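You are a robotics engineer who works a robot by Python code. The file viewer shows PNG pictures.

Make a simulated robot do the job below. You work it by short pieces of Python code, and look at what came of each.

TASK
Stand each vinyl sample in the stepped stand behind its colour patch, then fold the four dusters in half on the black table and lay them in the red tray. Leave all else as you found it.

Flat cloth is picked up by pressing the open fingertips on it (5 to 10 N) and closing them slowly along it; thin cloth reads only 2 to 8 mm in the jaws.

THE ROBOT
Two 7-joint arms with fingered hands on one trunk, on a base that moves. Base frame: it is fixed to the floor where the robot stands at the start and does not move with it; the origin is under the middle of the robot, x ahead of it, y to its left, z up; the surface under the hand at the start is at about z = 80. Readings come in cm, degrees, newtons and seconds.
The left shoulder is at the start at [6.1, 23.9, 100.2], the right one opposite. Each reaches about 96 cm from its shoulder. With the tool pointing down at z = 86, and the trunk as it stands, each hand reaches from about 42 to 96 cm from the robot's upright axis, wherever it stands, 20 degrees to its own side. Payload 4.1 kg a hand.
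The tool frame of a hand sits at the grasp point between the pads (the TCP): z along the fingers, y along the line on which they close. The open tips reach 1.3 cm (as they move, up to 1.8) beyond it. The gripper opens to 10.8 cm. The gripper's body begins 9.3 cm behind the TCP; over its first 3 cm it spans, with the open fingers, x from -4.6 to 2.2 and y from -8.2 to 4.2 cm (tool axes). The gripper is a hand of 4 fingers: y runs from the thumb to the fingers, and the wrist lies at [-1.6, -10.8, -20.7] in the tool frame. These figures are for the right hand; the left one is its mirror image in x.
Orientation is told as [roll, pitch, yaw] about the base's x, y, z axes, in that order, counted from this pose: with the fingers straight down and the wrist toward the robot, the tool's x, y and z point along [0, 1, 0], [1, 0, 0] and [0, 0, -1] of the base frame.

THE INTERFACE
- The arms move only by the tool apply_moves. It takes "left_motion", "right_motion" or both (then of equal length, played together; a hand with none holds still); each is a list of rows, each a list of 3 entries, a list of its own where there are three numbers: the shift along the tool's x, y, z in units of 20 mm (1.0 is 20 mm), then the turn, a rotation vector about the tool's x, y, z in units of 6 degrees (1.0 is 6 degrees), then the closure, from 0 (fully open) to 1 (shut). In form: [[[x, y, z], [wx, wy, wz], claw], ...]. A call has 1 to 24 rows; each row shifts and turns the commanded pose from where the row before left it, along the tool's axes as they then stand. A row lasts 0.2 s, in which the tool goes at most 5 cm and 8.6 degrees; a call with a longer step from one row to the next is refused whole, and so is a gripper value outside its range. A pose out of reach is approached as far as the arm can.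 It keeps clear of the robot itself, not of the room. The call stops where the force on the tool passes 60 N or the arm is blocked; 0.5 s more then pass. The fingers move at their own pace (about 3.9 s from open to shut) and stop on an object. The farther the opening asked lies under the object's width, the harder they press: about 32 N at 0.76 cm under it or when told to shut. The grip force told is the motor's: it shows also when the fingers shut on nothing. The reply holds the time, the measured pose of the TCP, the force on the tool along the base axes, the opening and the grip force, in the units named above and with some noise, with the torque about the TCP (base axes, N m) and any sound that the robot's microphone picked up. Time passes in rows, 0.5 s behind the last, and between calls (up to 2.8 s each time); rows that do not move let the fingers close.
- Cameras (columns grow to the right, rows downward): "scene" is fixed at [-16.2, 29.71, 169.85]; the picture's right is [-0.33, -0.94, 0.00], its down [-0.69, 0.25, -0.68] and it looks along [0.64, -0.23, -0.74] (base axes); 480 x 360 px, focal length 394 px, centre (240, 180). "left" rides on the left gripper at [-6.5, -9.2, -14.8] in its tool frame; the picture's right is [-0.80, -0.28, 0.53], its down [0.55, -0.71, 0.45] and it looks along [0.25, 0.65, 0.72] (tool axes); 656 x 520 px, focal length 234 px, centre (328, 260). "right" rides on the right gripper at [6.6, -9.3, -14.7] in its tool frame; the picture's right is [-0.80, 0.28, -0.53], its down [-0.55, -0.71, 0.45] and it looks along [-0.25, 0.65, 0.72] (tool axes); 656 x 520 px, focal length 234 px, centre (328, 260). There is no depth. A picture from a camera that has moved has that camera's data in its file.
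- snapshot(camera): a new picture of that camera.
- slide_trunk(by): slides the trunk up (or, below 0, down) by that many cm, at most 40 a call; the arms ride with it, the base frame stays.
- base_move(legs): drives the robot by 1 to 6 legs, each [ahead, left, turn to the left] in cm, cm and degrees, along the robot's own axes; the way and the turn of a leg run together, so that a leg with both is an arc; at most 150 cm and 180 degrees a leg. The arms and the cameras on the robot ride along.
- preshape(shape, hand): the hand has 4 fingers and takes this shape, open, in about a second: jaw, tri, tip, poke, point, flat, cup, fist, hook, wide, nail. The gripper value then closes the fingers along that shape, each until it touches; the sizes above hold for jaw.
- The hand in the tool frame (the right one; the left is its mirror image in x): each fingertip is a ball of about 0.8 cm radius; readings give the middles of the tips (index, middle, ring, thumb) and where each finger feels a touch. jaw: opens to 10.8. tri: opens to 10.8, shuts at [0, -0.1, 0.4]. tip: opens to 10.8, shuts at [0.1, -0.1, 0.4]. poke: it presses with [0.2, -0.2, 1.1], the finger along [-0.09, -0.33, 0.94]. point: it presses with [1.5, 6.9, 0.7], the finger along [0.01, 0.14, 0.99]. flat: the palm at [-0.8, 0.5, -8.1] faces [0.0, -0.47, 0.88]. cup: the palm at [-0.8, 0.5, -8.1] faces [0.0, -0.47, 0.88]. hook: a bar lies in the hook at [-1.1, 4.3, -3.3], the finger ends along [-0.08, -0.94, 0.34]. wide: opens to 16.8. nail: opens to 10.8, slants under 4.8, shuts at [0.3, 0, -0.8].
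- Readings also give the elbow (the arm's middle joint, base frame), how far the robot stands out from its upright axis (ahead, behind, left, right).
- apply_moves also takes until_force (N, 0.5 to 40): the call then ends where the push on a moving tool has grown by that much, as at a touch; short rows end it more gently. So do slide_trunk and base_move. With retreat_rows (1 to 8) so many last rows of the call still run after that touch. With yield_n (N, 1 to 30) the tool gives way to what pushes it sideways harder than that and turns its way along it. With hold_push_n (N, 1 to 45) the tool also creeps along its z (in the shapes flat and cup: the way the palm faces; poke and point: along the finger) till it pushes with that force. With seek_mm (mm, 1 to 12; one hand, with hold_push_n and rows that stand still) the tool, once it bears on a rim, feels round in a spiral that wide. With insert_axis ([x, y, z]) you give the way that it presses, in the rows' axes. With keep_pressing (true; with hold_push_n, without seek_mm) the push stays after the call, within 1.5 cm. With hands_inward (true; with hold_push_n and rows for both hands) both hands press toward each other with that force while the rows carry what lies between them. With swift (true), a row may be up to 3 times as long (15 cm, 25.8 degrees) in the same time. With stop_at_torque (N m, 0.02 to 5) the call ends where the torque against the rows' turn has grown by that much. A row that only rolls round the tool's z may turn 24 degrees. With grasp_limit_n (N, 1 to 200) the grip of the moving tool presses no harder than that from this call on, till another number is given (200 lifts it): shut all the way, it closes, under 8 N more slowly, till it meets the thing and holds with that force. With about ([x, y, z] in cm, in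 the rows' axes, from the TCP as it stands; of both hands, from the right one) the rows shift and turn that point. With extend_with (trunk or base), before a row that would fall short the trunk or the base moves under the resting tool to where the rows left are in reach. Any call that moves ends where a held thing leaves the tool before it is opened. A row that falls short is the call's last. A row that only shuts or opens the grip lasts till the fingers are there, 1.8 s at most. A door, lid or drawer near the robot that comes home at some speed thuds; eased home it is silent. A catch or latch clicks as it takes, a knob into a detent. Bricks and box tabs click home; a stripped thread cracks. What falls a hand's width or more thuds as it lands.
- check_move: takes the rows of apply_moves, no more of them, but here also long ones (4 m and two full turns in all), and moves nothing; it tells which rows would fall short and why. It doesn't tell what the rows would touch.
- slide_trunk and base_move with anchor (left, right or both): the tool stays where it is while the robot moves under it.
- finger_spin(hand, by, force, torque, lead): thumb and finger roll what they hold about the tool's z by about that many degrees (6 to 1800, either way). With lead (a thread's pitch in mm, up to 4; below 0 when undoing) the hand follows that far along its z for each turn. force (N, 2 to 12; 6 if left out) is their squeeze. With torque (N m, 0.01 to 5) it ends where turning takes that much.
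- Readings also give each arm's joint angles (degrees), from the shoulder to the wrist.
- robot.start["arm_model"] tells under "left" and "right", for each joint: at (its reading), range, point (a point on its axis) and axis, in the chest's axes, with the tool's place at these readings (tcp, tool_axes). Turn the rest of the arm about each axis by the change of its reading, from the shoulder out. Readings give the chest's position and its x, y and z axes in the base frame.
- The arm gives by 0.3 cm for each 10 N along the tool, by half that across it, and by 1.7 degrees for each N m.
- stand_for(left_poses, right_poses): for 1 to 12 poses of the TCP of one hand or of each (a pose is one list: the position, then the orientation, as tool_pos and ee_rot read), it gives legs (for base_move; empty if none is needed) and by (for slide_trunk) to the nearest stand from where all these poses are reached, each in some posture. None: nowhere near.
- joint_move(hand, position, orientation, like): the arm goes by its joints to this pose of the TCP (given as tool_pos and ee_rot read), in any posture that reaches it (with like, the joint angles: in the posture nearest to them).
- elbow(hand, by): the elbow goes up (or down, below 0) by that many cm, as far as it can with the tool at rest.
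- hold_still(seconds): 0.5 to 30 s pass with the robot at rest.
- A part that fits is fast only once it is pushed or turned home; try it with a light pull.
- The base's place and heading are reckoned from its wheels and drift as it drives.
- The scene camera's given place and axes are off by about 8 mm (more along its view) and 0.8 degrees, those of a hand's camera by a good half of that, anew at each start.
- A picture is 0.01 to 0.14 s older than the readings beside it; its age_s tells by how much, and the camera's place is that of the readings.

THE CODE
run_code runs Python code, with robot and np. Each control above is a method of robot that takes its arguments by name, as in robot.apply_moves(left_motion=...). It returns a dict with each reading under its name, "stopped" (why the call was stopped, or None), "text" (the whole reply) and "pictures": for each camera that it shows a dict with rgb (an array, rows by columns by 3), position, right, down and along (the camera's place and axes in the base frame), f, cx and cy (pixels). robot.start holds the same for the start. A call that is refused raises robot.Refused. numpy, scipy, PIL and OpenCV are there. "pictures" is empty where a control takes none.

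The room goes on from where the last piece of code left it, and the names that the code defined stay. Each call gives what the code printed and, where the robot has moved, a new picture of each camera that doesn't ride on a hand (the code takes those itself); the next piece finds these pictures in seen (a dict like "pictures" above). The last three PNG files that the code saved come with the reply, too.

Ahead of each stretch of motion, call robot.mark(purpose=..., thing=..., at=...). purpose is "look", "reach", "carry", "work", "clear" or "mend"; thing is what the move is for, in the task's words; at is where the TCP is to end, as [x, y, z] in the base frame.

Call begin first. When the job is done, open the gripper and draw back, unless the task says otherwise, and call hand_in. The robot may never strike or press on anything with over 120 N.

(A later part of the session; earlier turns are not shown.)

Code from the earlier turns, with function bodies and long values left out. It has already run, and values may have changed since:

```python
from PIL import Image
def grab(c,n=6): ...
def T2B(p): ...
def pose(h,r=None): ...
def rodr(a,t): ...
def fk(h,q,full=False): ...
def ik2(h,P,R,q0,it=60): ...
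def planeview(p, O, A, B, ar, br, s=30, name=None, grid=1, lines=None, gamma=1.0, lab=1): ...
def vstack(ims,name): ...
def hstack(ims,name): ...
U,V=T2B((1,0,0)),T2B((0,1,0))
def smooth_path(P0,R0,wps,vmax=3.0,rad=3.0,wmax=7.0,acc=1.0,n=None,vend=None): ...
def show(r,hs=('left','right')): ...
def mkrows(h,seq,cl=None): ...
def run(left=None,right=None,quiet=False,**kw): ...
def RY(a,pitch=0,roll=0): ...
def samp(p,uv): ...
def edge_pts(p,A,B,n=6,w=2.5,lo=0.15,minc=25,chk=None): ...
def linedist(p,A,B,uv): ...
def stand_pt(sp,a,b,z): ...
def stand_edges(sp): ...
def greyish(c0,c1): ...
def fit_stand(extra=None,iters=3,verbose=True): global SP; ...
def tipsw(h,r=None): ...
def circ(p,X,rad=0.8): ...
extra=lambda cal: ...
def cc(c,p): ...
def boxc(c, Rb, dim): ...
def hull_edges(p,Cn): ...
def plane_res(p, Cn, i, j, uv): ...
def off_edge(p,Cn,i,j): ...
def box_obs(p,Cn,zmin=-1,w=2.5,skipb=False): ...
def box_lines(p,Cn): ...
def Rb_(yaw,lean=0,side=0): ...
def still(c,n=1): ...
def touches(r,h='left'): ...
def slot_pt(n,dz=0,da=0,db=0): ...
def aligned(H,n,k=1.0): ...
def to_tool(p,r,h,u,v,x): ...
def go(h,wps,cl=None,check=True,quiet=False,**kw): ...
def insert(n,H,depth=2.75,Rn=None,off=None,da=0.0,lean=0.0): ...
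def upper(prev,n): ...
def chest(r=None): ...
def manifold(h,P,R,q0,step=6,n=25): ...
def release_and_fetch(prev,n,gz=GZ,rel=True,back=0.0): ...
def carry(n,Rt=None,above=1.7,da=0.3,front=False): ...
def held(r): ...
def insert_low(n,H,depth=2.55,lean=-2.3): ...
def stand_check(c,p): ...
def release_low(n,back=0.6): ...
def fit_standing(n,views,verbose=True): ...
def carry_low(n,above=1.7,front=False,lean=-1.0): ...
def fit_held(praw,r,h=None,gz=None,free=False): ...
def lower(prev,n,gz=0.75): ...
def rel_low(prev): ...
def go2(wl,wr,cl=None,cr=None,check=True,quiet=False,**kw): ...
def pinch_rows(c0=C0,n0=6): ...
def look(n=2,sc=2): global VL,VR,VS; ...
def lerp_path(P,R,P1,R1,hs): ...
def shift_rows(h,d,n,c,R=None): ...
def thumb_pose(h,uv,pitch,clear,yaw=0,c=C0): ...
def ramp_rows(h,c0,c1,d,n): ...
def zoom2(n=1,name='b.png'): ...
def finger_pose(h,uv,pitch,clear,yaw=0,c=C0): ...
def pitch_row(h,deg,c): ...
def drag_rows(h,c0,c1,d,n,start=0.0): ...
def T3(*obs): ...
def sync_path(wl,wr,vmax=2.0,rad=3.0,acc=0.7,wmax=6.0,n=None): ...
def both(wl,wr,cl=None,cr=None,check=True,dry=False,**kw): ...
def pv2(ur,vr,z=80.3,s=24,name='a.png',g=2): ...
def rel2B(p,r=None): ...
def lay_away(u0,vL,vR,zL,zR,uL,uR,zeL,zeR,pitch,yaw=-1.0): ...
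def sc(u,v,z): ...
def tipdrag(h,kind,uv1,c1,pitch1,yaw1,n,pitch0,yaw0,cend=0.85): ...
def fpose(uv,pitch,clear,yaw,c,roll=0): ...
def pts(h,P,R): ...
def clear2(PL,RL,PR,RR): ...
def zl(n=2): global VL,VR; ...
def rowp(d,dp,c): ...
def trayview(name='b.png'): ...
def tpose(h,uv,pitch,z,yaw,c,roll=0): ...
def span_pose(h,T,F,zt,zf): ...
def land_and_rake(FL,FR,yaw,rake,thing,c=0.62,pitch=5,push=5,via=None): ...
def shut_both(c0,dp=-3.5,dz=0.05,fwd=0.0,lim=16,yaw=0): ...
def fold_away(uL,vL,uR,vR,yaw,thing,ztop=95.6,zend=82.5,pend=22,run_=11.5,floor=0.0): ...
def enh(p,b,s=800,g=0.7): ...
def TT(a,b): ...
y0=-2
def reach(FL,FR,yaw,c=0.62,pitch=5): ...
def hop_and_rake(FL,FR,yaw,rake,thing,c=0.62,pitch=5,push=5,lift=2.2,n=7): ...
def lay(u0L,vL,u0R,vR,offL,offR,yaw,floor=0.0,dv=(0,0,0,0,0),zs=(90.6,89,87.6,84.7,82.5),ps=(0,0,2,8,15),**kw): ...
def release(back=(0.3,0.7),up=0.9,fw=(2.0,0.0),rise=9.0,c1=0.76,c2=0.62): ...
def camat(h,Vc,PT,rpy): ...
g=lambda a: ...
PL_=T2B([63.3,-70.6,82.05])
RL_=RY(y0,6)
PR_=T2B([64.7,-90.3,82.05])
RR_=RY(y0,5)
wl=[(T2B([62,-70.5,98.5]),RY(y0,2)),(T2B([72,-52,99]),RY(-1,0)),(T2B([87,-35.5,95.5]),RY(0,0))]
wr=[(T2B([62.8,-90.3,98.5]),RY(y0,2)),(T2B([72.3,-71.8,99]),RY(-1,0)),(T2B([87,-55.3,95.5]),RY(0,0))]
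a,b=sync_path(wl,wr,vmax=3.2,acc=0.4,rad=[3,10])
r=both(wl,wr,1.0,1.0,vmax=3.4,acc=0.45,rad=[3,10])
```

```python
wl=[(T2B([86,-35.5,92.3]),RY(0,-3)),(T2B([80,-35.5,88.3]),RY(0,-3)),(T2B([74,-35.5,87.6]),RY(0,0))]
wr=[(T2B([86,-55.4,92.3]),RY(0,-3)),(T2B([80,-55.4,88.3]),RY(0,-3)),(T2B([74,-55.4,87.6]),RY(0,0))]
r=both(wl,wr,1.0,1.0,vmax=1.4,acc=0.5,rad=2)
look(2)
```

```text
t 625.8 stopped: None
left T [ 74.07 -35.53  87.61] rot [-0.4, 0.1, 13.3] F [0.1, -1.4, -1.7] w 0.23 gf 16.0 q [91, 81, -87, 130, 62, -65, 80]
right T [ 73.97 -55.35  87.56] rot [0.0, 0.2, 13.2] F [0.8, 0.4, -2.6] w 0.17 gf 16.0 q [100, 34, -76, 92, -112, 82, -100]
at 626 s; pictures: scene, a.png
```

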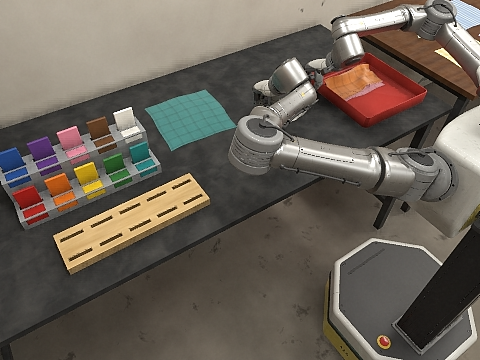

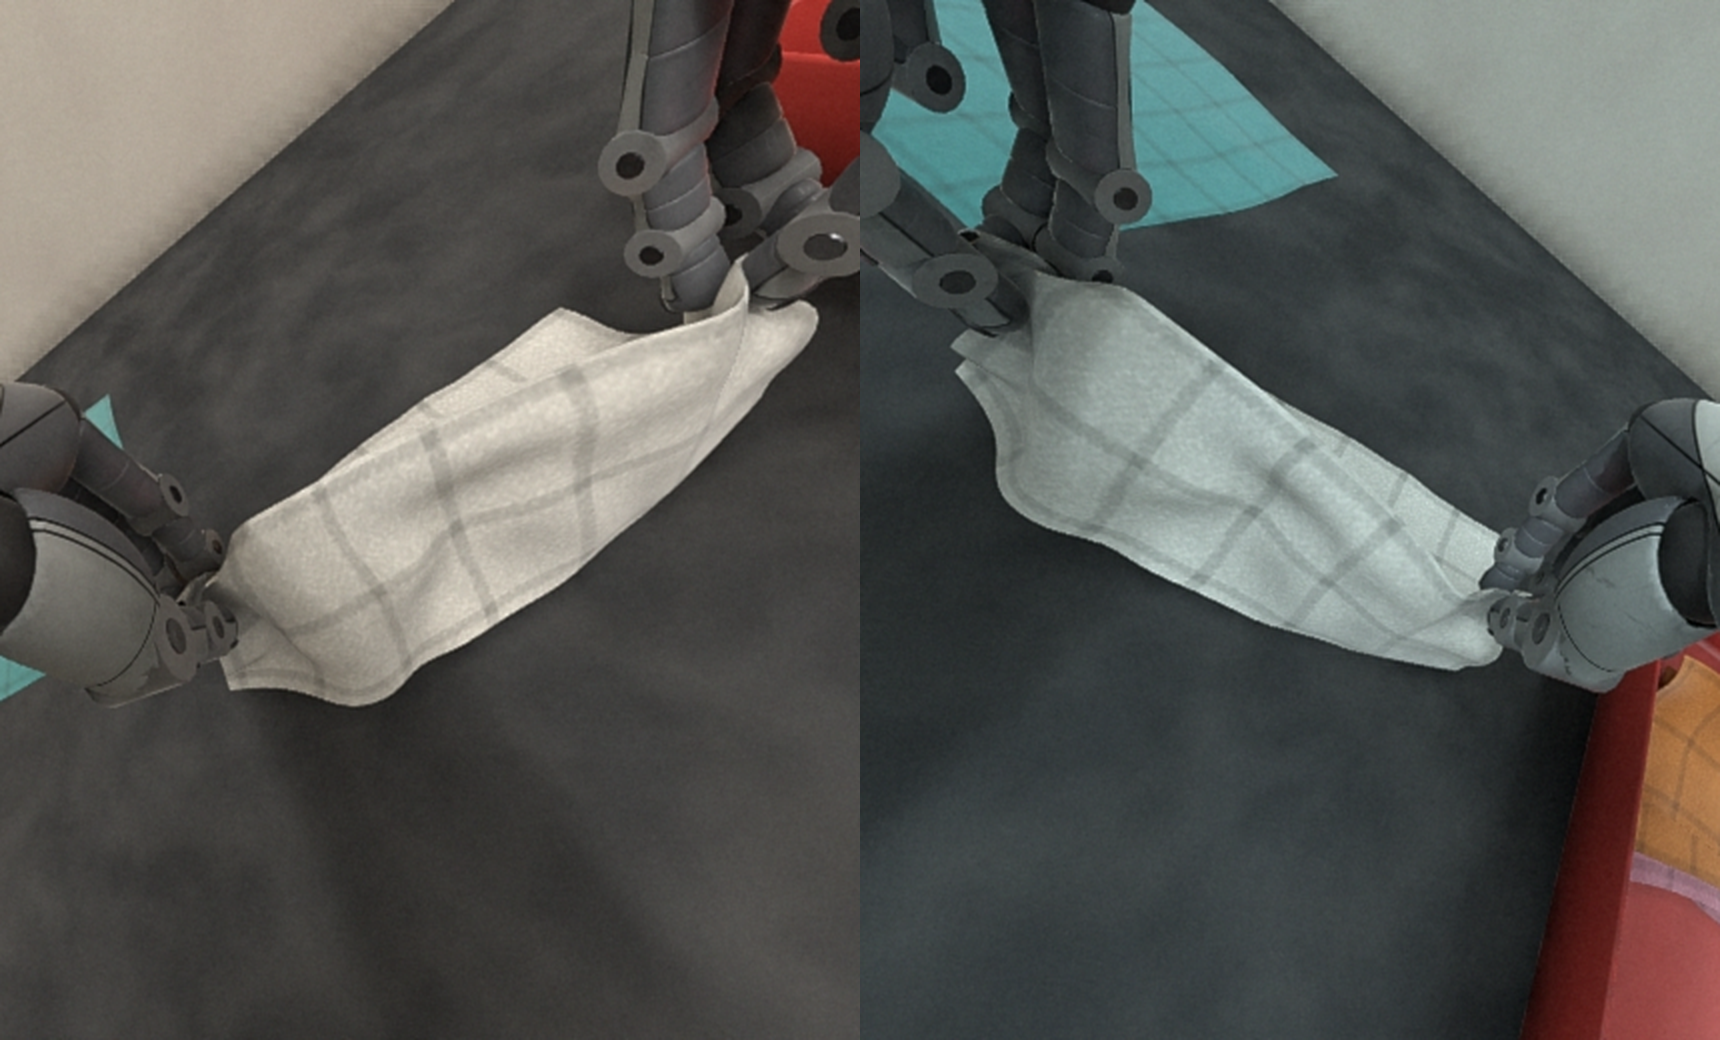

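```python
wl=[(T2B([74.4,-35.5,86.3]),RY(0,16)),(T2B([78.0,-35.4,82.8]),RY(0,26))]
wr=[(T2B([74.4,-55.4,86.3]),RY(0,16)),(T2B([78.0,-55.5,82.8]),RY(0,26))]
r=both(wl,wr,1.0,1.0,vmax=1.0,acc=0.4,rad=1.2)
look(2); pv2((66,90),(-62,-29),z=80.3,s=26,name='b.png',g=2)
```

```text
t 628.3 stopped: None
left T [ 77.97 -35.36  82.79] rot [0.2, 25.6, 13.2] F [0.1, 1.5, 0.1] w 0.23 gf 16.0 q [93, 66, -89, 103, 92, -72, 57]
right T [ 78.06 -55.51  82.87] rot [0.3, 25.7, 13.5] F [1.9, -0.4, -0.6] w 0.17 gf 15.6 q [94, 25, -74, 60, -94, 85, -128]
at 628 s; pictures: scene, a.png, b.png
```

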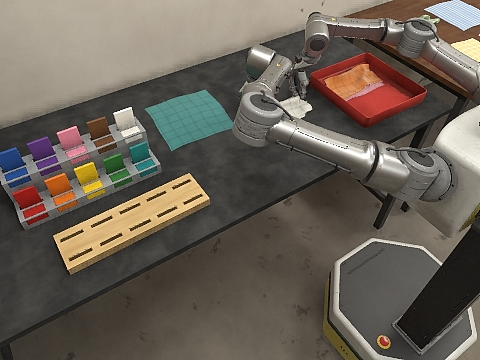

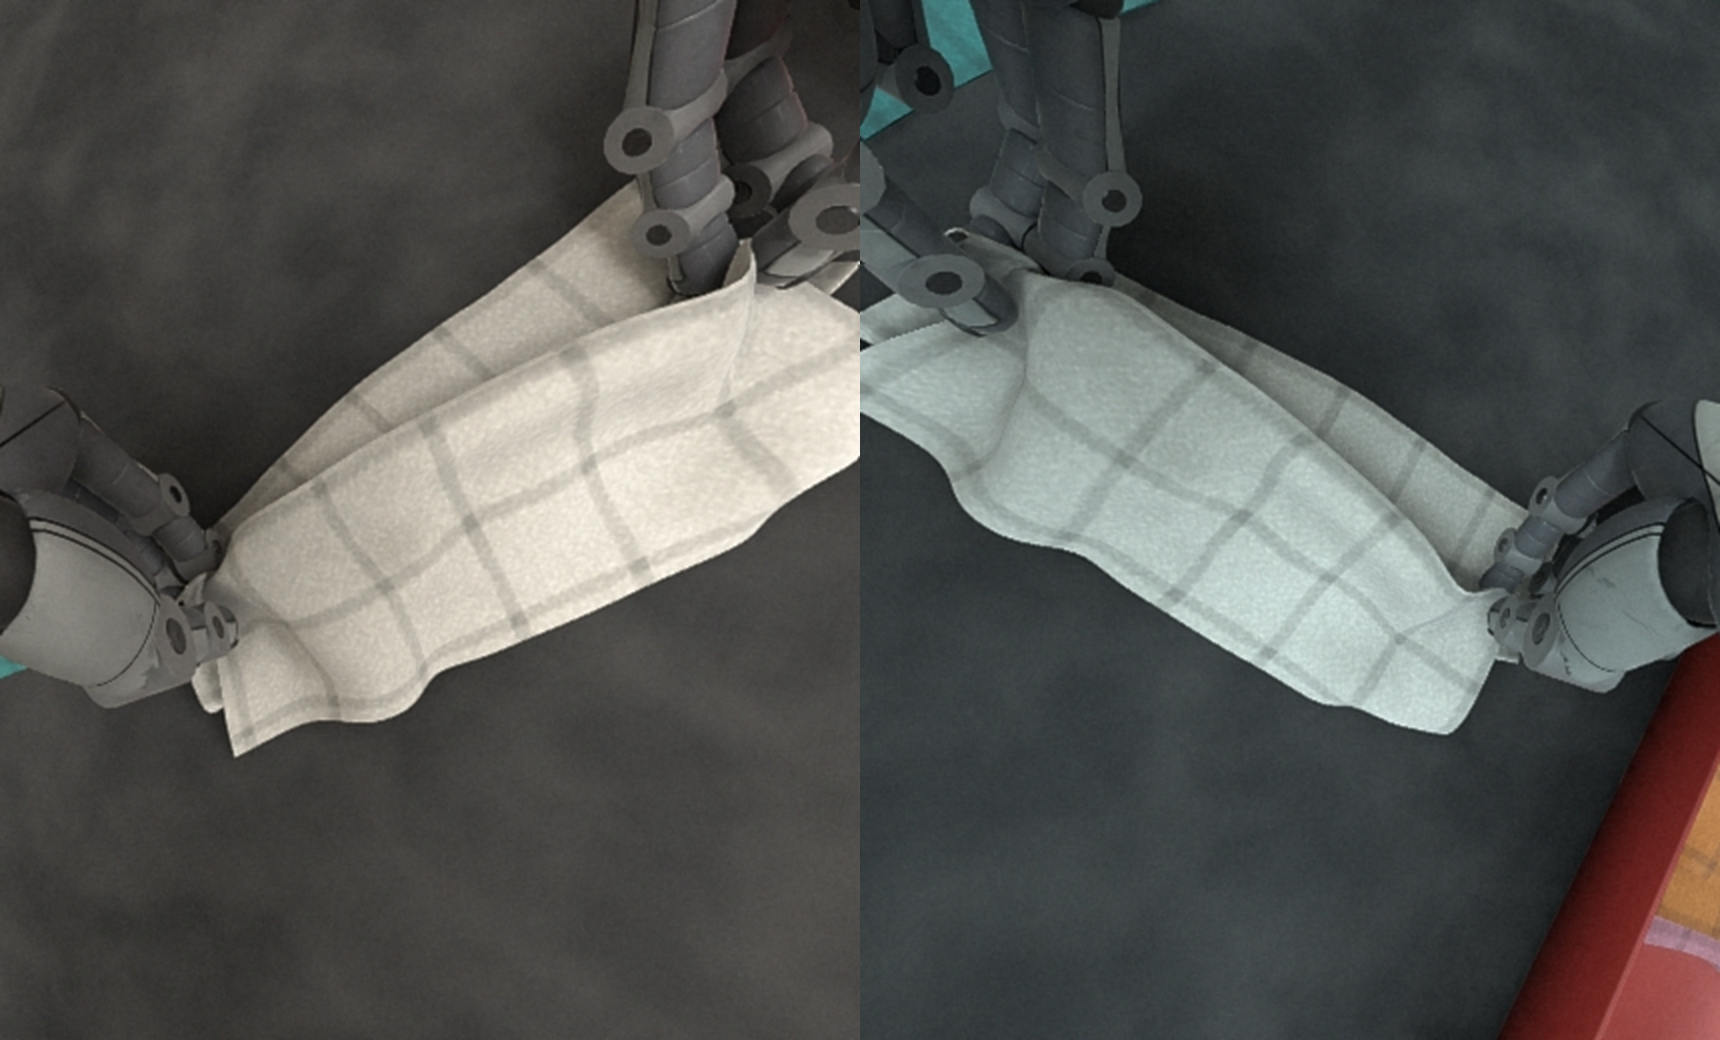

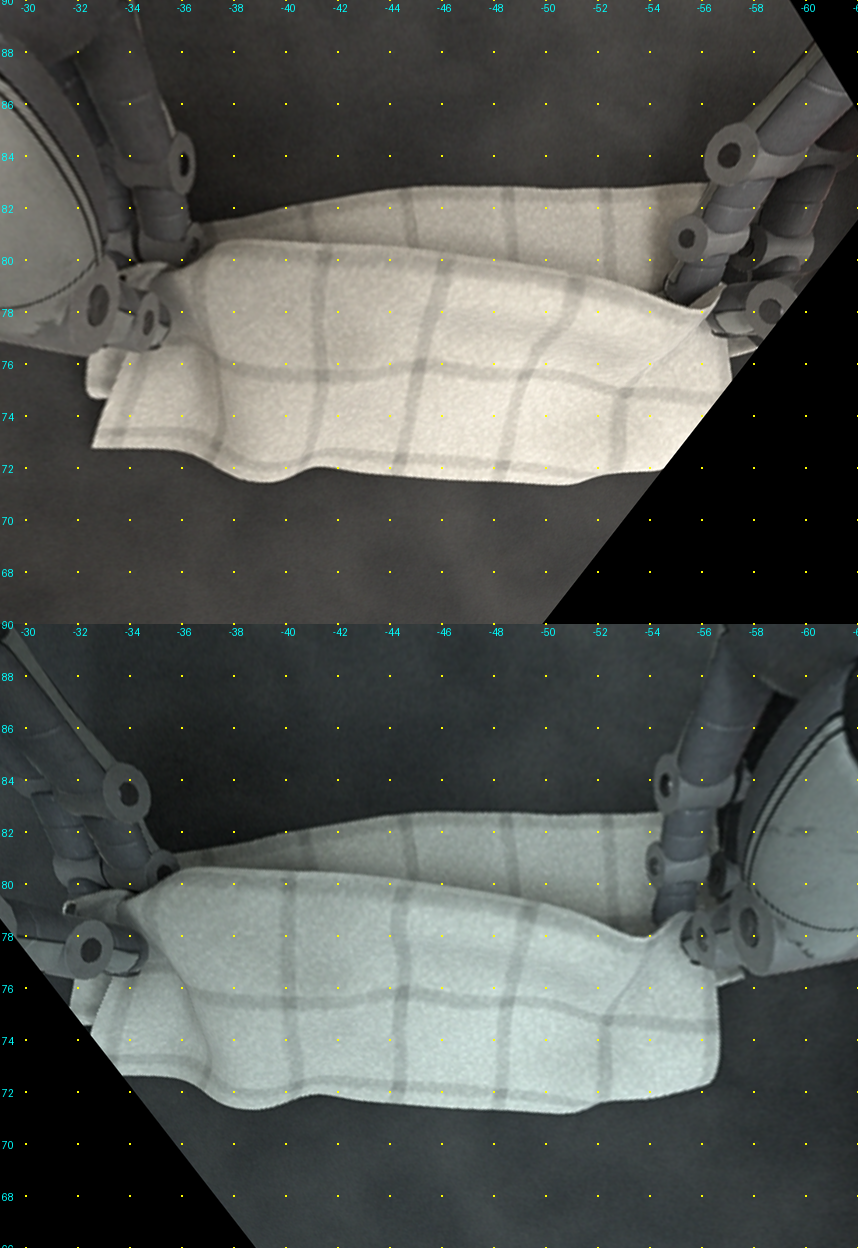

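```python
a,b=pose('left'),pose('right')
wl=[(a[0]+[0,0,0.6],a[1]),(a[0]+[0,0,5.0]+0.5*U,RY(0,10))]
wr=[(b[0]+[0,0,0.6],b[1]),(b[0]+[0,0,5.0]+0.5*U,RY(0,10))]
rows={}
for h in('left','right'):
    P,R=pose(h)
    seq=[(P+np.array([0,0,0.12*(i+1)]),R) for i in range(5)]
    seq+=smooth_path(seq[-1][0],R,[(P+[0,0,5.0]+0.5*U,RY(0,6))],vmax=1.3,acc=0.5,n=5)
    rows[h]=mkrows(h,seq,np.r_[np.linspace(0.95,0.75,5),np.linspace(0.7,0.62,3),[0.62]*2])
r=run(left=rows['left'],right=rows['right'])
look(2); pv2((66,90),(-62,-29),z=80.3,s=26,name='b.png',g=2)
```

```text
t 630.9 stopped: None
left T [ 78.47 -35.41  87.81] rot [-0.2, 6.3, 13.4] F [-2.7, -1.2, -1.2] w 3.89 gf 0.0 q [94, 75, -89, 118, 73, -65, 71]
right T [ 78.56 -55.49  87.84] rot [-0.1, 6.2, 13.4] F [1.1, -0.6, -3.1] w 4.03 gf 0.1 q [100, 31, -75, 77, -106, 80, -113]
at 631 s; pictures: scene, a.png, b.png
```

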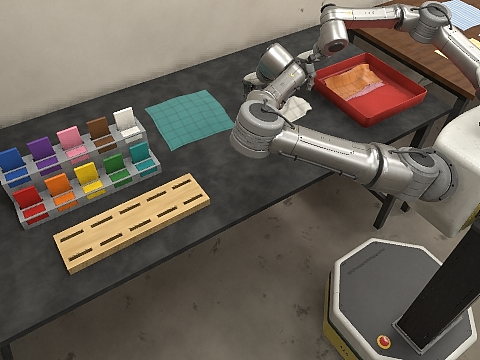

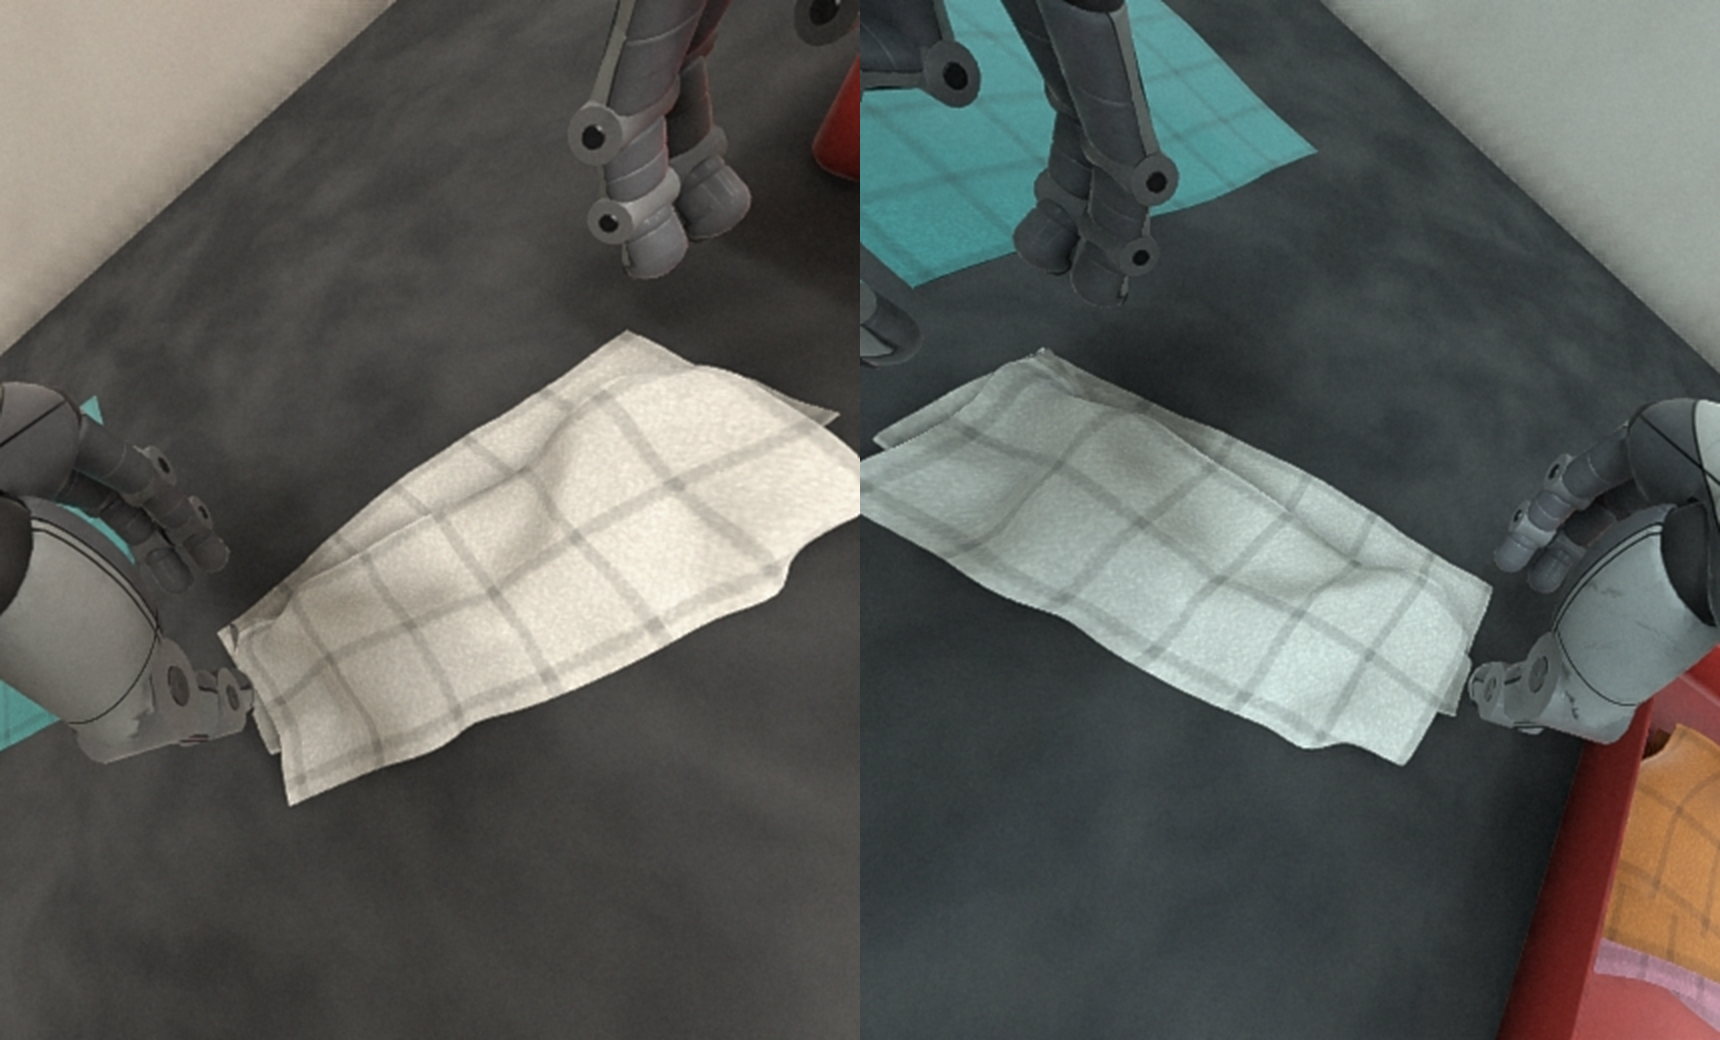

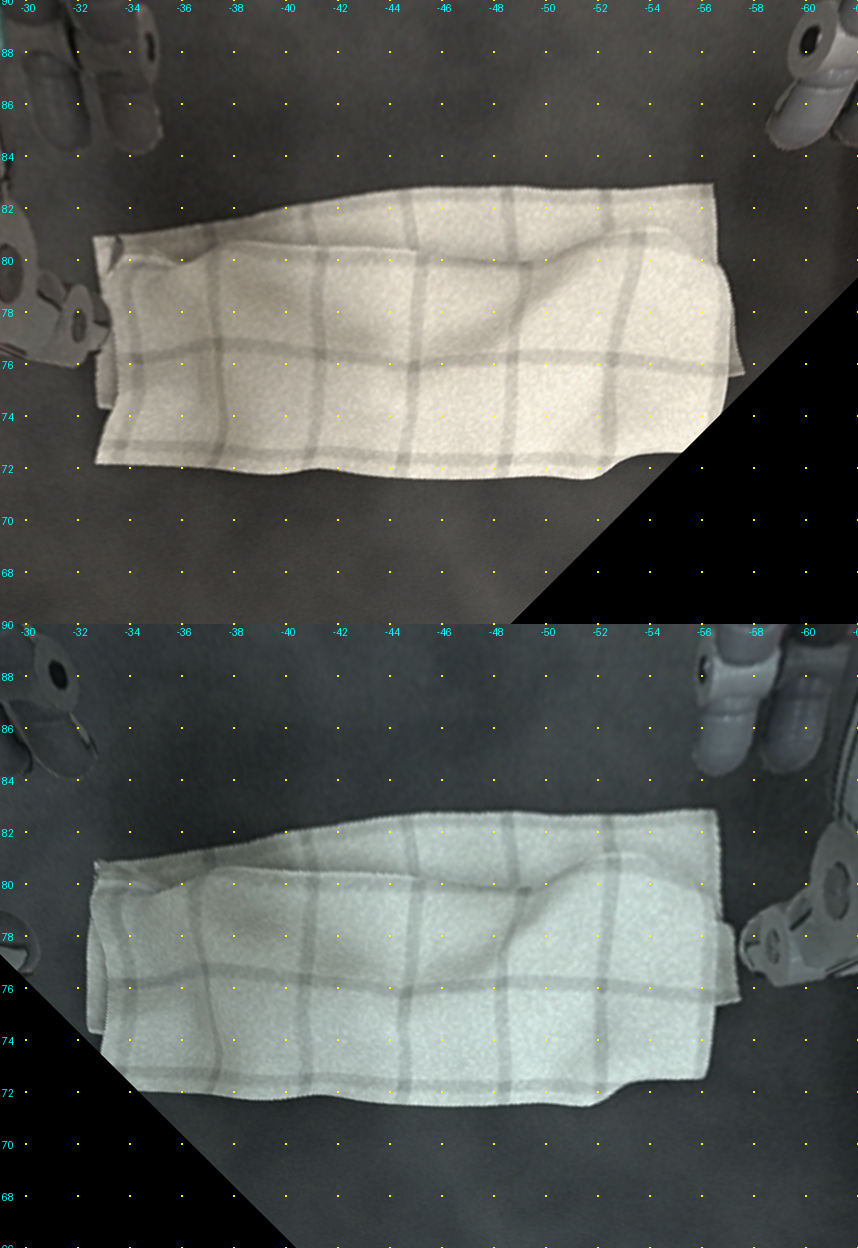

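```python
c=0.62
fl=lambda u,p,cl=0.2:fpose((u,-39.0),p,cl,0,c,-7)
fr=lambda u,p,cl=0.2:fpose((u,-54.6),p,cl,0,c,7)
(Pl,Rl),(Pr,Rr_)=fl(81.2,24),fr(82.0,24)
print(clear2(Pl,Rl,Pr,Rr_),clear2(*fl(97.8,7),*fr(97.8,7)))
robot.mark(purpose='mend',thing='white duster',at=[float(x) for x in fl(97.8,7)[0]])
w=np.sin(np.linspace(0,np.pi,18)[1:-1])**0.5; t=np.cumsum(w)/w.sum()
pp=np.interp(t,[0,0.55,1],[24,22,7])
SL=[fl(81.2+16.8*x,p) for x,p in zip(t,pp)];SR=[fr(82.0+15.8*x,p) for x,p in zip(t,pp)]
a,b=sync_path([(Pl+[0,0,2.5]+0.6*U,Rl),(Pl,Rl)],[(Pr+[0,0,2.5]+0.4*U,Rr_),(Pr,Rr_)],vmax=1.3,acc=0.45,rad=1.5,n=8)
print(robot.check_move(left_motion=mkrows('left',a+SL,c),right_motion=mkrows('right',b+SR,c))['text'][:600])
```

```text
(0.9, 'cam', 'cam') (0.8, 'cam', 'cam')
every row is in reach
left fingertips at the last pose, as now bent (base frame): [[104.6, -16.2, 81.2], [104.1, -14.5, 81.0], [100.8, -12.7, 87.5], [98.9, -16.4, 81.8]]
right fingertips at the last pose, as now bent (base frame): [[107.6, -29.7, 81.3], [108.0, -31.5, 81.1], [105.9, -34.6, 87.6], [102.3, -32.1, 81.9]]
at 631 s; pictures: scene
```

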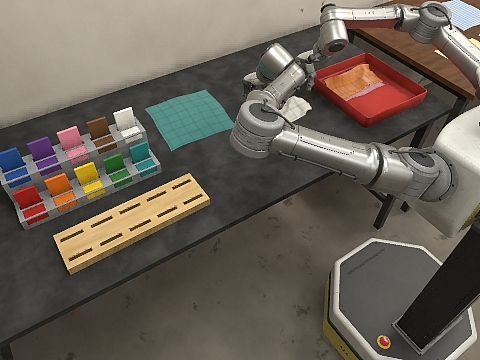

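```python
fl=lambda u,p,cl=0.2:fpose((u,-39.0),p,cl,0,c,-8)
fr=lambda u,p,cl=0.2:fpose((u,-54.6),p,cl,0,c,8)
(Pl,Rl),(Pr,Rr_)=fl(81.2,24),fr(82.0,24)
SL=[fl(81.2+16.8*x,p) for x,p in zip(t,pp)];SR=[fr(82.0+15.8*x,p) for x,p in zip(t,pp)]
r=both([(Pl+[0,0,2.5]+0.6*U,Rl),(Pl,Rl)],[(Pr+[0,0,2.5]+0.4*U,Rr_),(Pr,Rr_)],c,c,vmax=1.3,acc=0.45,rad=1.5)
if r['stopped'] is None and max(abs(r['left_wrist_force'][2]),abs(r['right_wrist_force'][2]))<12:
    r=run(left=still(c,4)+mkrows('left',SL,c),right=still(c,4)+mkrows('right',SR,c),hold_push_n=5)
look(2); pv2((68,102),(-62,-29),z=80.2,s=22,name='b.png',g=2)
```

```text
t 633.3 stopped: None
left T [ 78.8  -38.9   82.54] rot [-7.8, 24.2, 13.4] F [2.0, 3.0, -1.5] w 3.89 gf 0.1 q [92, 65, -88, 103, 94, -66, 62]
right T [ 79.6  -54.71  82.61] rot [7.7, 23.9, 13.3] F [3.6, -1.4, -0.4] w 4.06 gf 0.0 q [91, 26, -72, 60, -94, 80, -125]
t 637.8 stopped: None
left T [ 94.73 -39.1   81.48] rot [-8.2, 6.7, 13.4] F [-3.1, 1.3, 3.7] w 3.4 gf 0.1 q [87, 52, -86, 78, 81, -54, 54]
right T [ 94.73 -54.56  81.58] rot [8.2, 6.6, 13.1] F [0.8, 2.2, 1.6] w 3.4 gf 0.0 q [93, 14, -73, 28, -99, 62, -143]
  | left_touch: [[-0.52, 2.82, 1.29], -, -, -]
  | right_touch: [[0.42, 3.42, 1.32], -, -, -]
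at 638 s; pictures: scene, a.png, b.png
```

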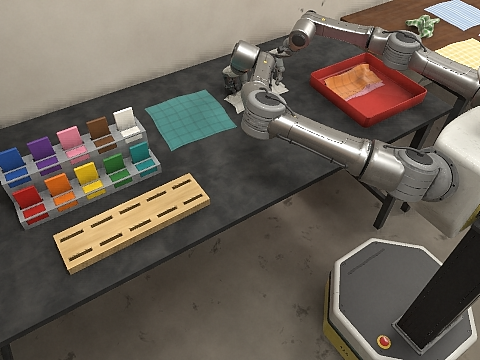

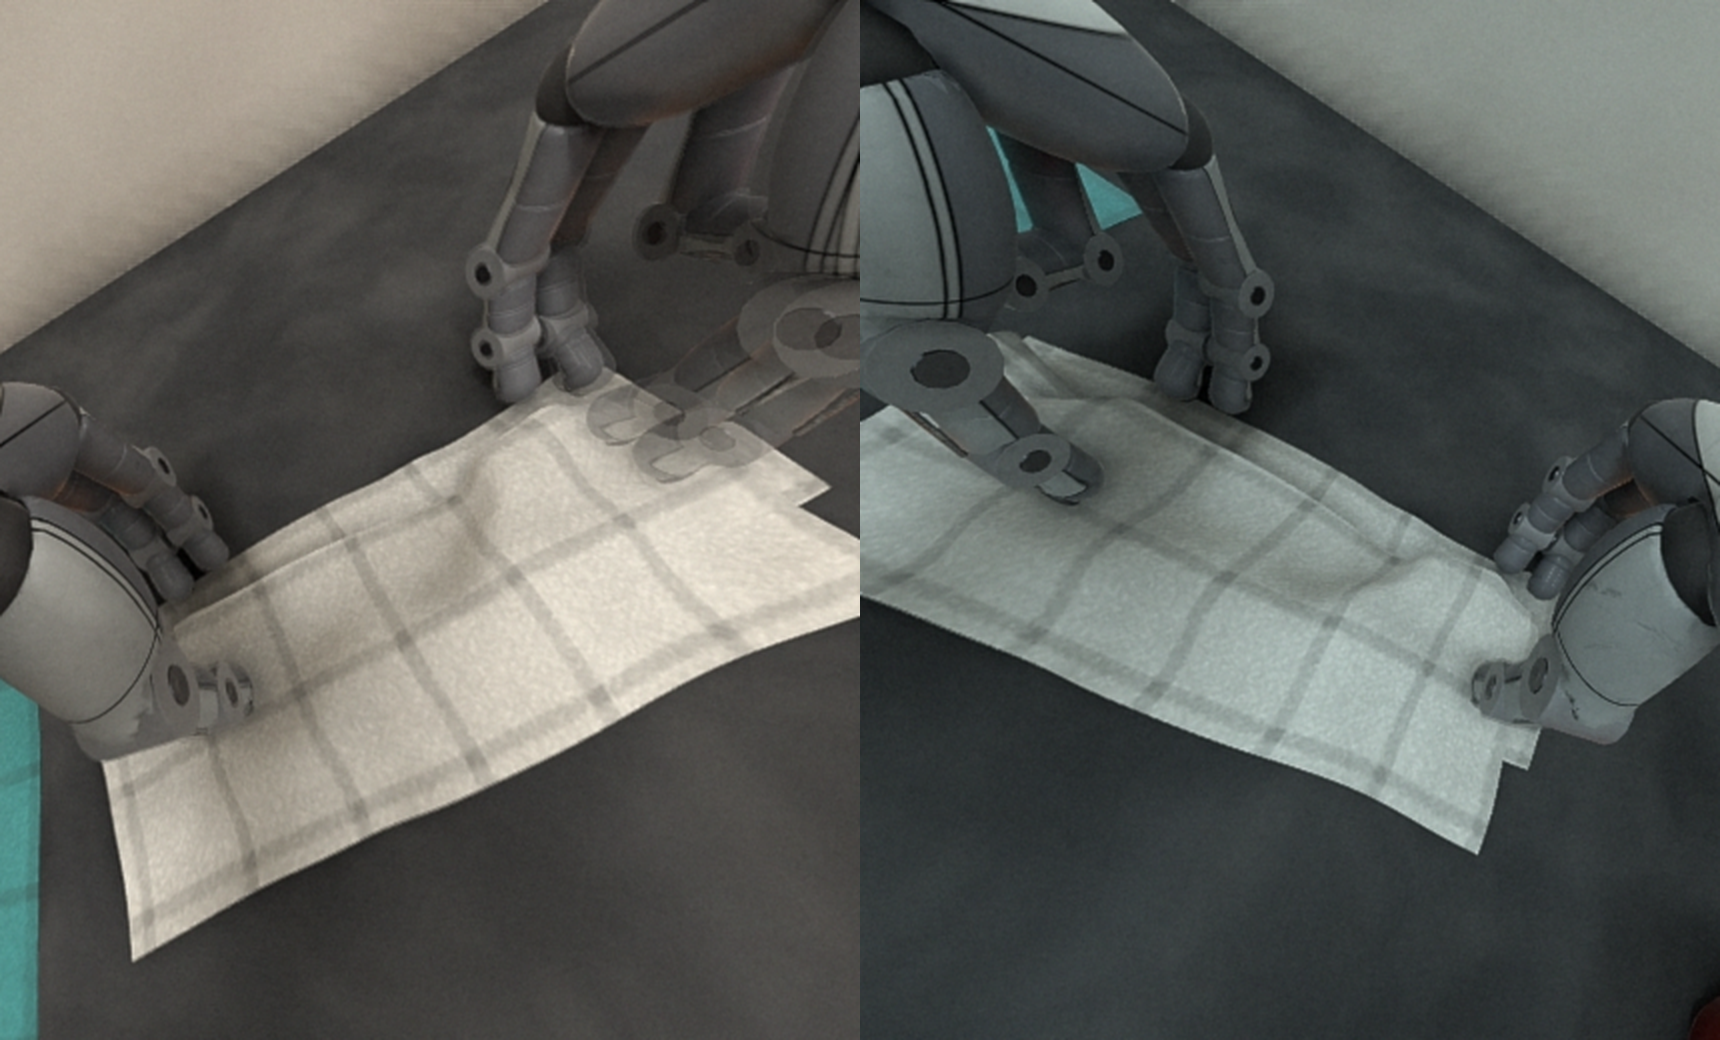

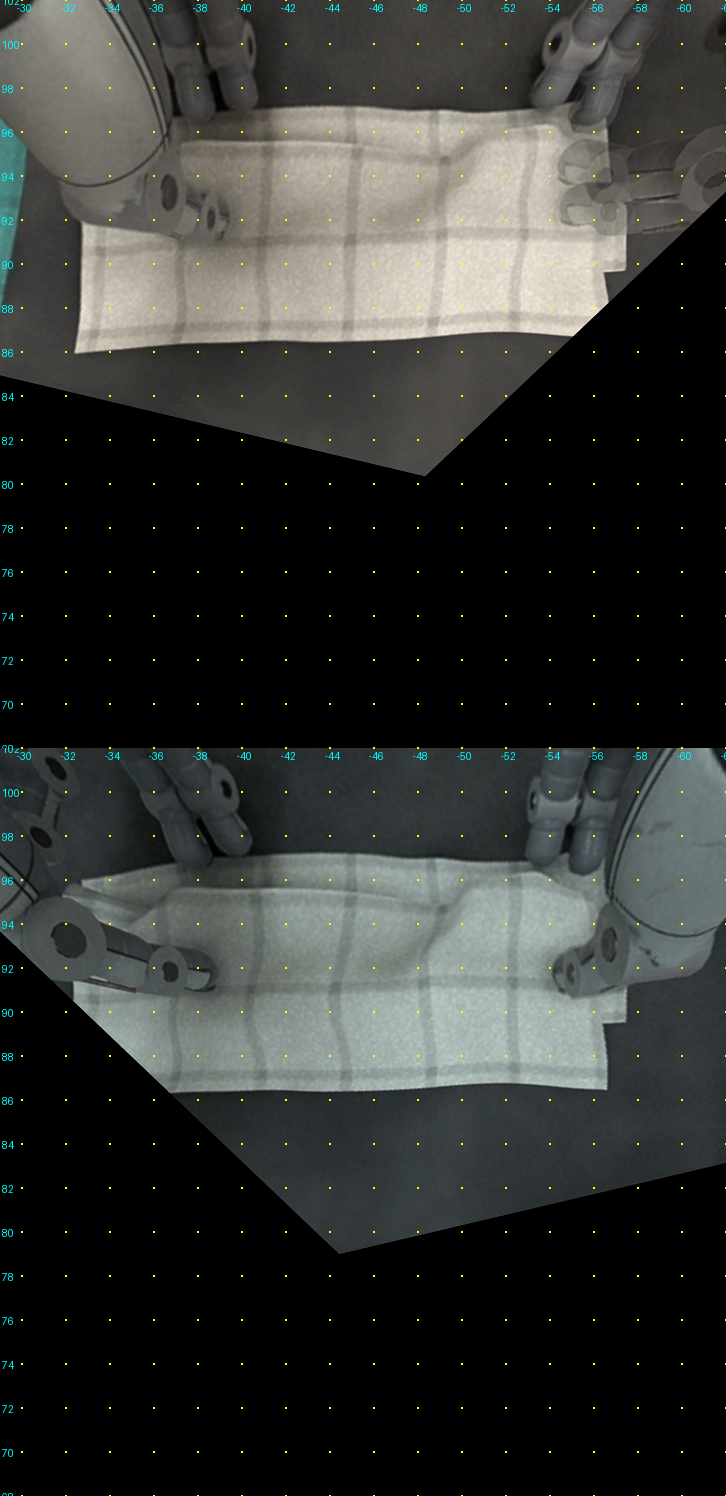

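```python
(Pl,Rl),(Pr,Rr_)=fpose((87.3,-34.9),5,0.2,0,c),fpose((87.8,-54.6),5,0.2,0,c)
a,b=pose('left'),pose('right')
robot.mark(purpose='mend',thing='white duster',at=[float(x) for x in Pl-16*U])
r=both([(a[0]+[0,0,3.6],a[1]),(Pl+[0,0,3.2],Rl),(Pl,Rl)],[(b[0]+[0,0,3.6],b[1]),(Pr+[0,0,3.2],Rr_),(Pr,Rr_)],c,c,vmax=1.9,acc=0.6,rad=1.8)
if r['stopped'] is None and max(abs(r['left_wrist_force'][2]),abs(r['right_wrist_force'][2]))<12:
    r=run(left=still(c,4)+shift_rows('left',-16.3*U,16,c),right=still(c,4)+shift_rows('right',-16.3*U,16,c),hold_push_n=5)
look(2); pv2((66,100),(-62,-29),z=80.2,s=22,name='b.png',g=2)
```

```text
t 641.8 stopped: None
left T [ 84.5  -34.89  81.51] rot [-0.1, 5.1, 13.4] F [-1.1, -1.8, 0.3] w 4.16 gf 0.1 q [86, 67, -89, 106, 67, -60, 68]
right T [ 84.76 -54.6   81.6 ] rot [-0.1, 5.2, 13.2] F [0.2, 1.0, 1.1] w 4.22 gf 0.2 q [97, 25, -81, 63, -107, 70, -119]
  | left_touch: [[-1.28, 2.97, 1.32], [1.42, 2.65, 1.26], -, -]
t 646.2 stopped: None
left T [ 68.22 -34.83  81.51] rot [-0.1, 4.9, 13.4] F [3.2, 0.9, 2.0] w 4.06 gf 0.1 q [82, 83, -86, 138, 57, -67, 84]
right T [ 68.59 -54.7   81.54] rot [-0.2, 5.0, 13.2] F [4.9, 0.2, 3.2] w 4.19 gf 0.1 q [100, 32, -82, 98, -110, 80, -91]
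  | left_touch: [[-1.04, 2.86, 1.28], -, -, -]
at 646 s; pictures: scene, a.png, b.png
```

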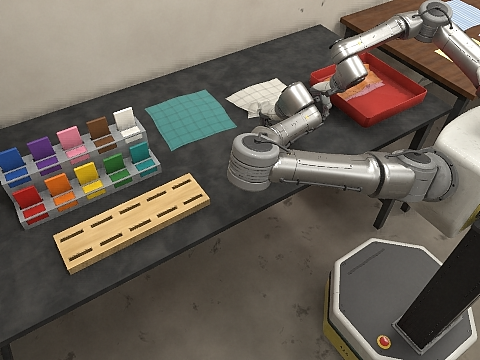

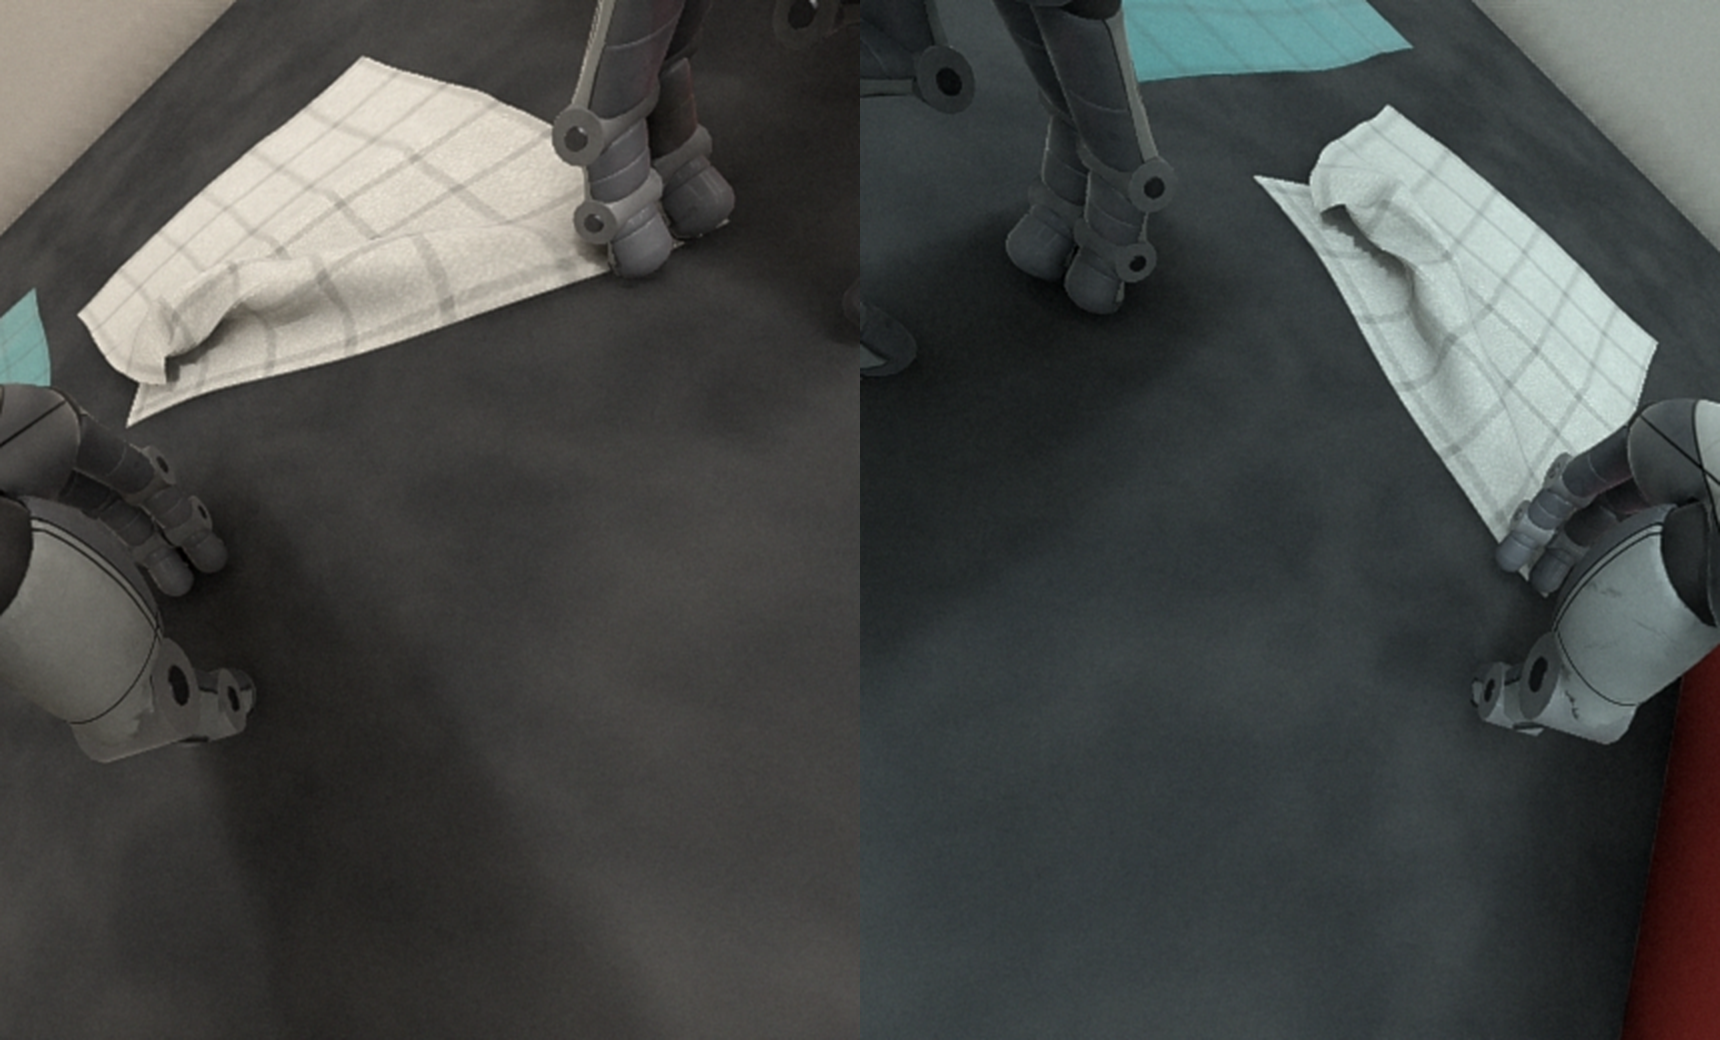

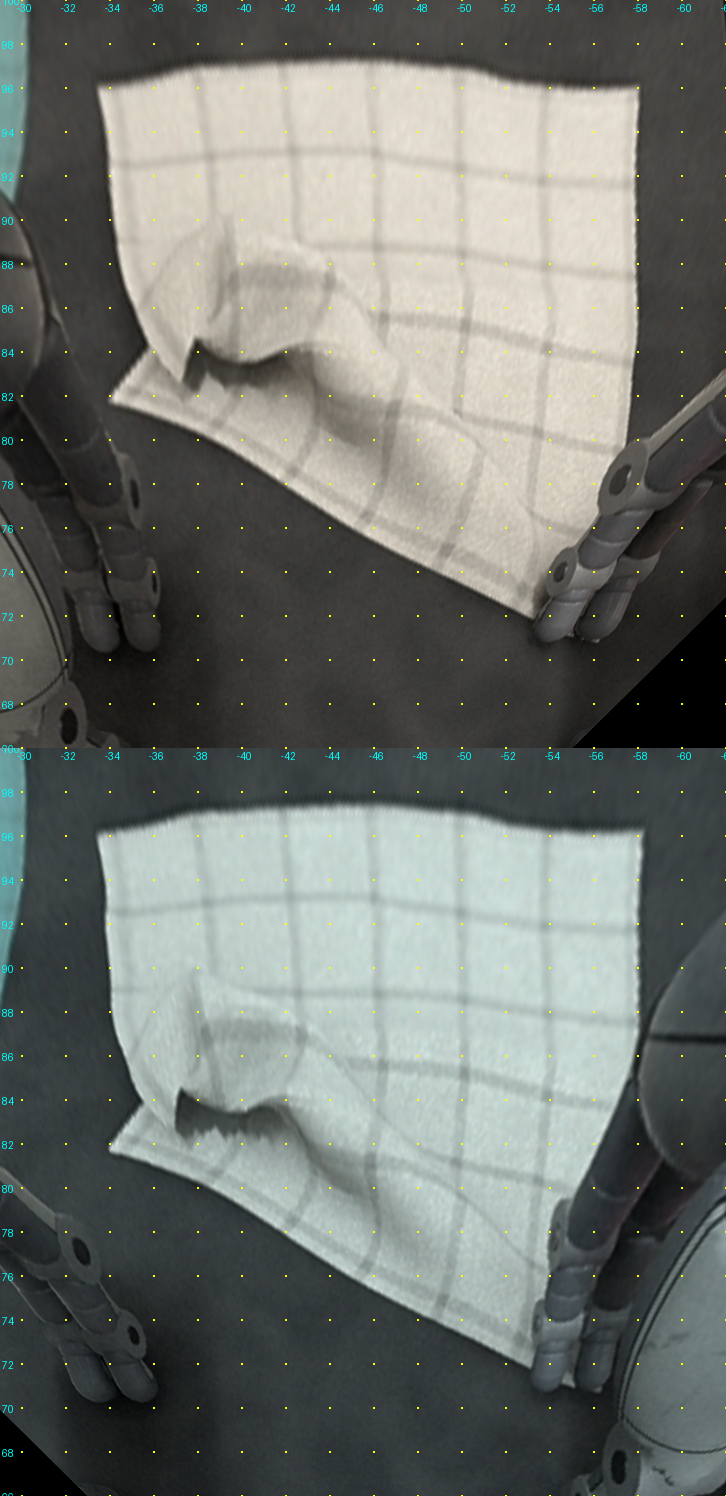

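```python
A=grab('left',8);B=grab('right',8);S=grab('scene',8)
vstack([g(A['rgb']).crop((250,100,430,225)).resize((1260,875),Image.BICUBIC),g(B['rgb']).crop((180,45,360,190)).resize((1260,1015),Image.BICUBIC)],'b.png')
g(S['rgb']).crop((215,70,305,130)).resize((1080,720),Image.LANCZOS).save('c.png')
```

```text
at 646 s; pictures: b.png, c.png
```

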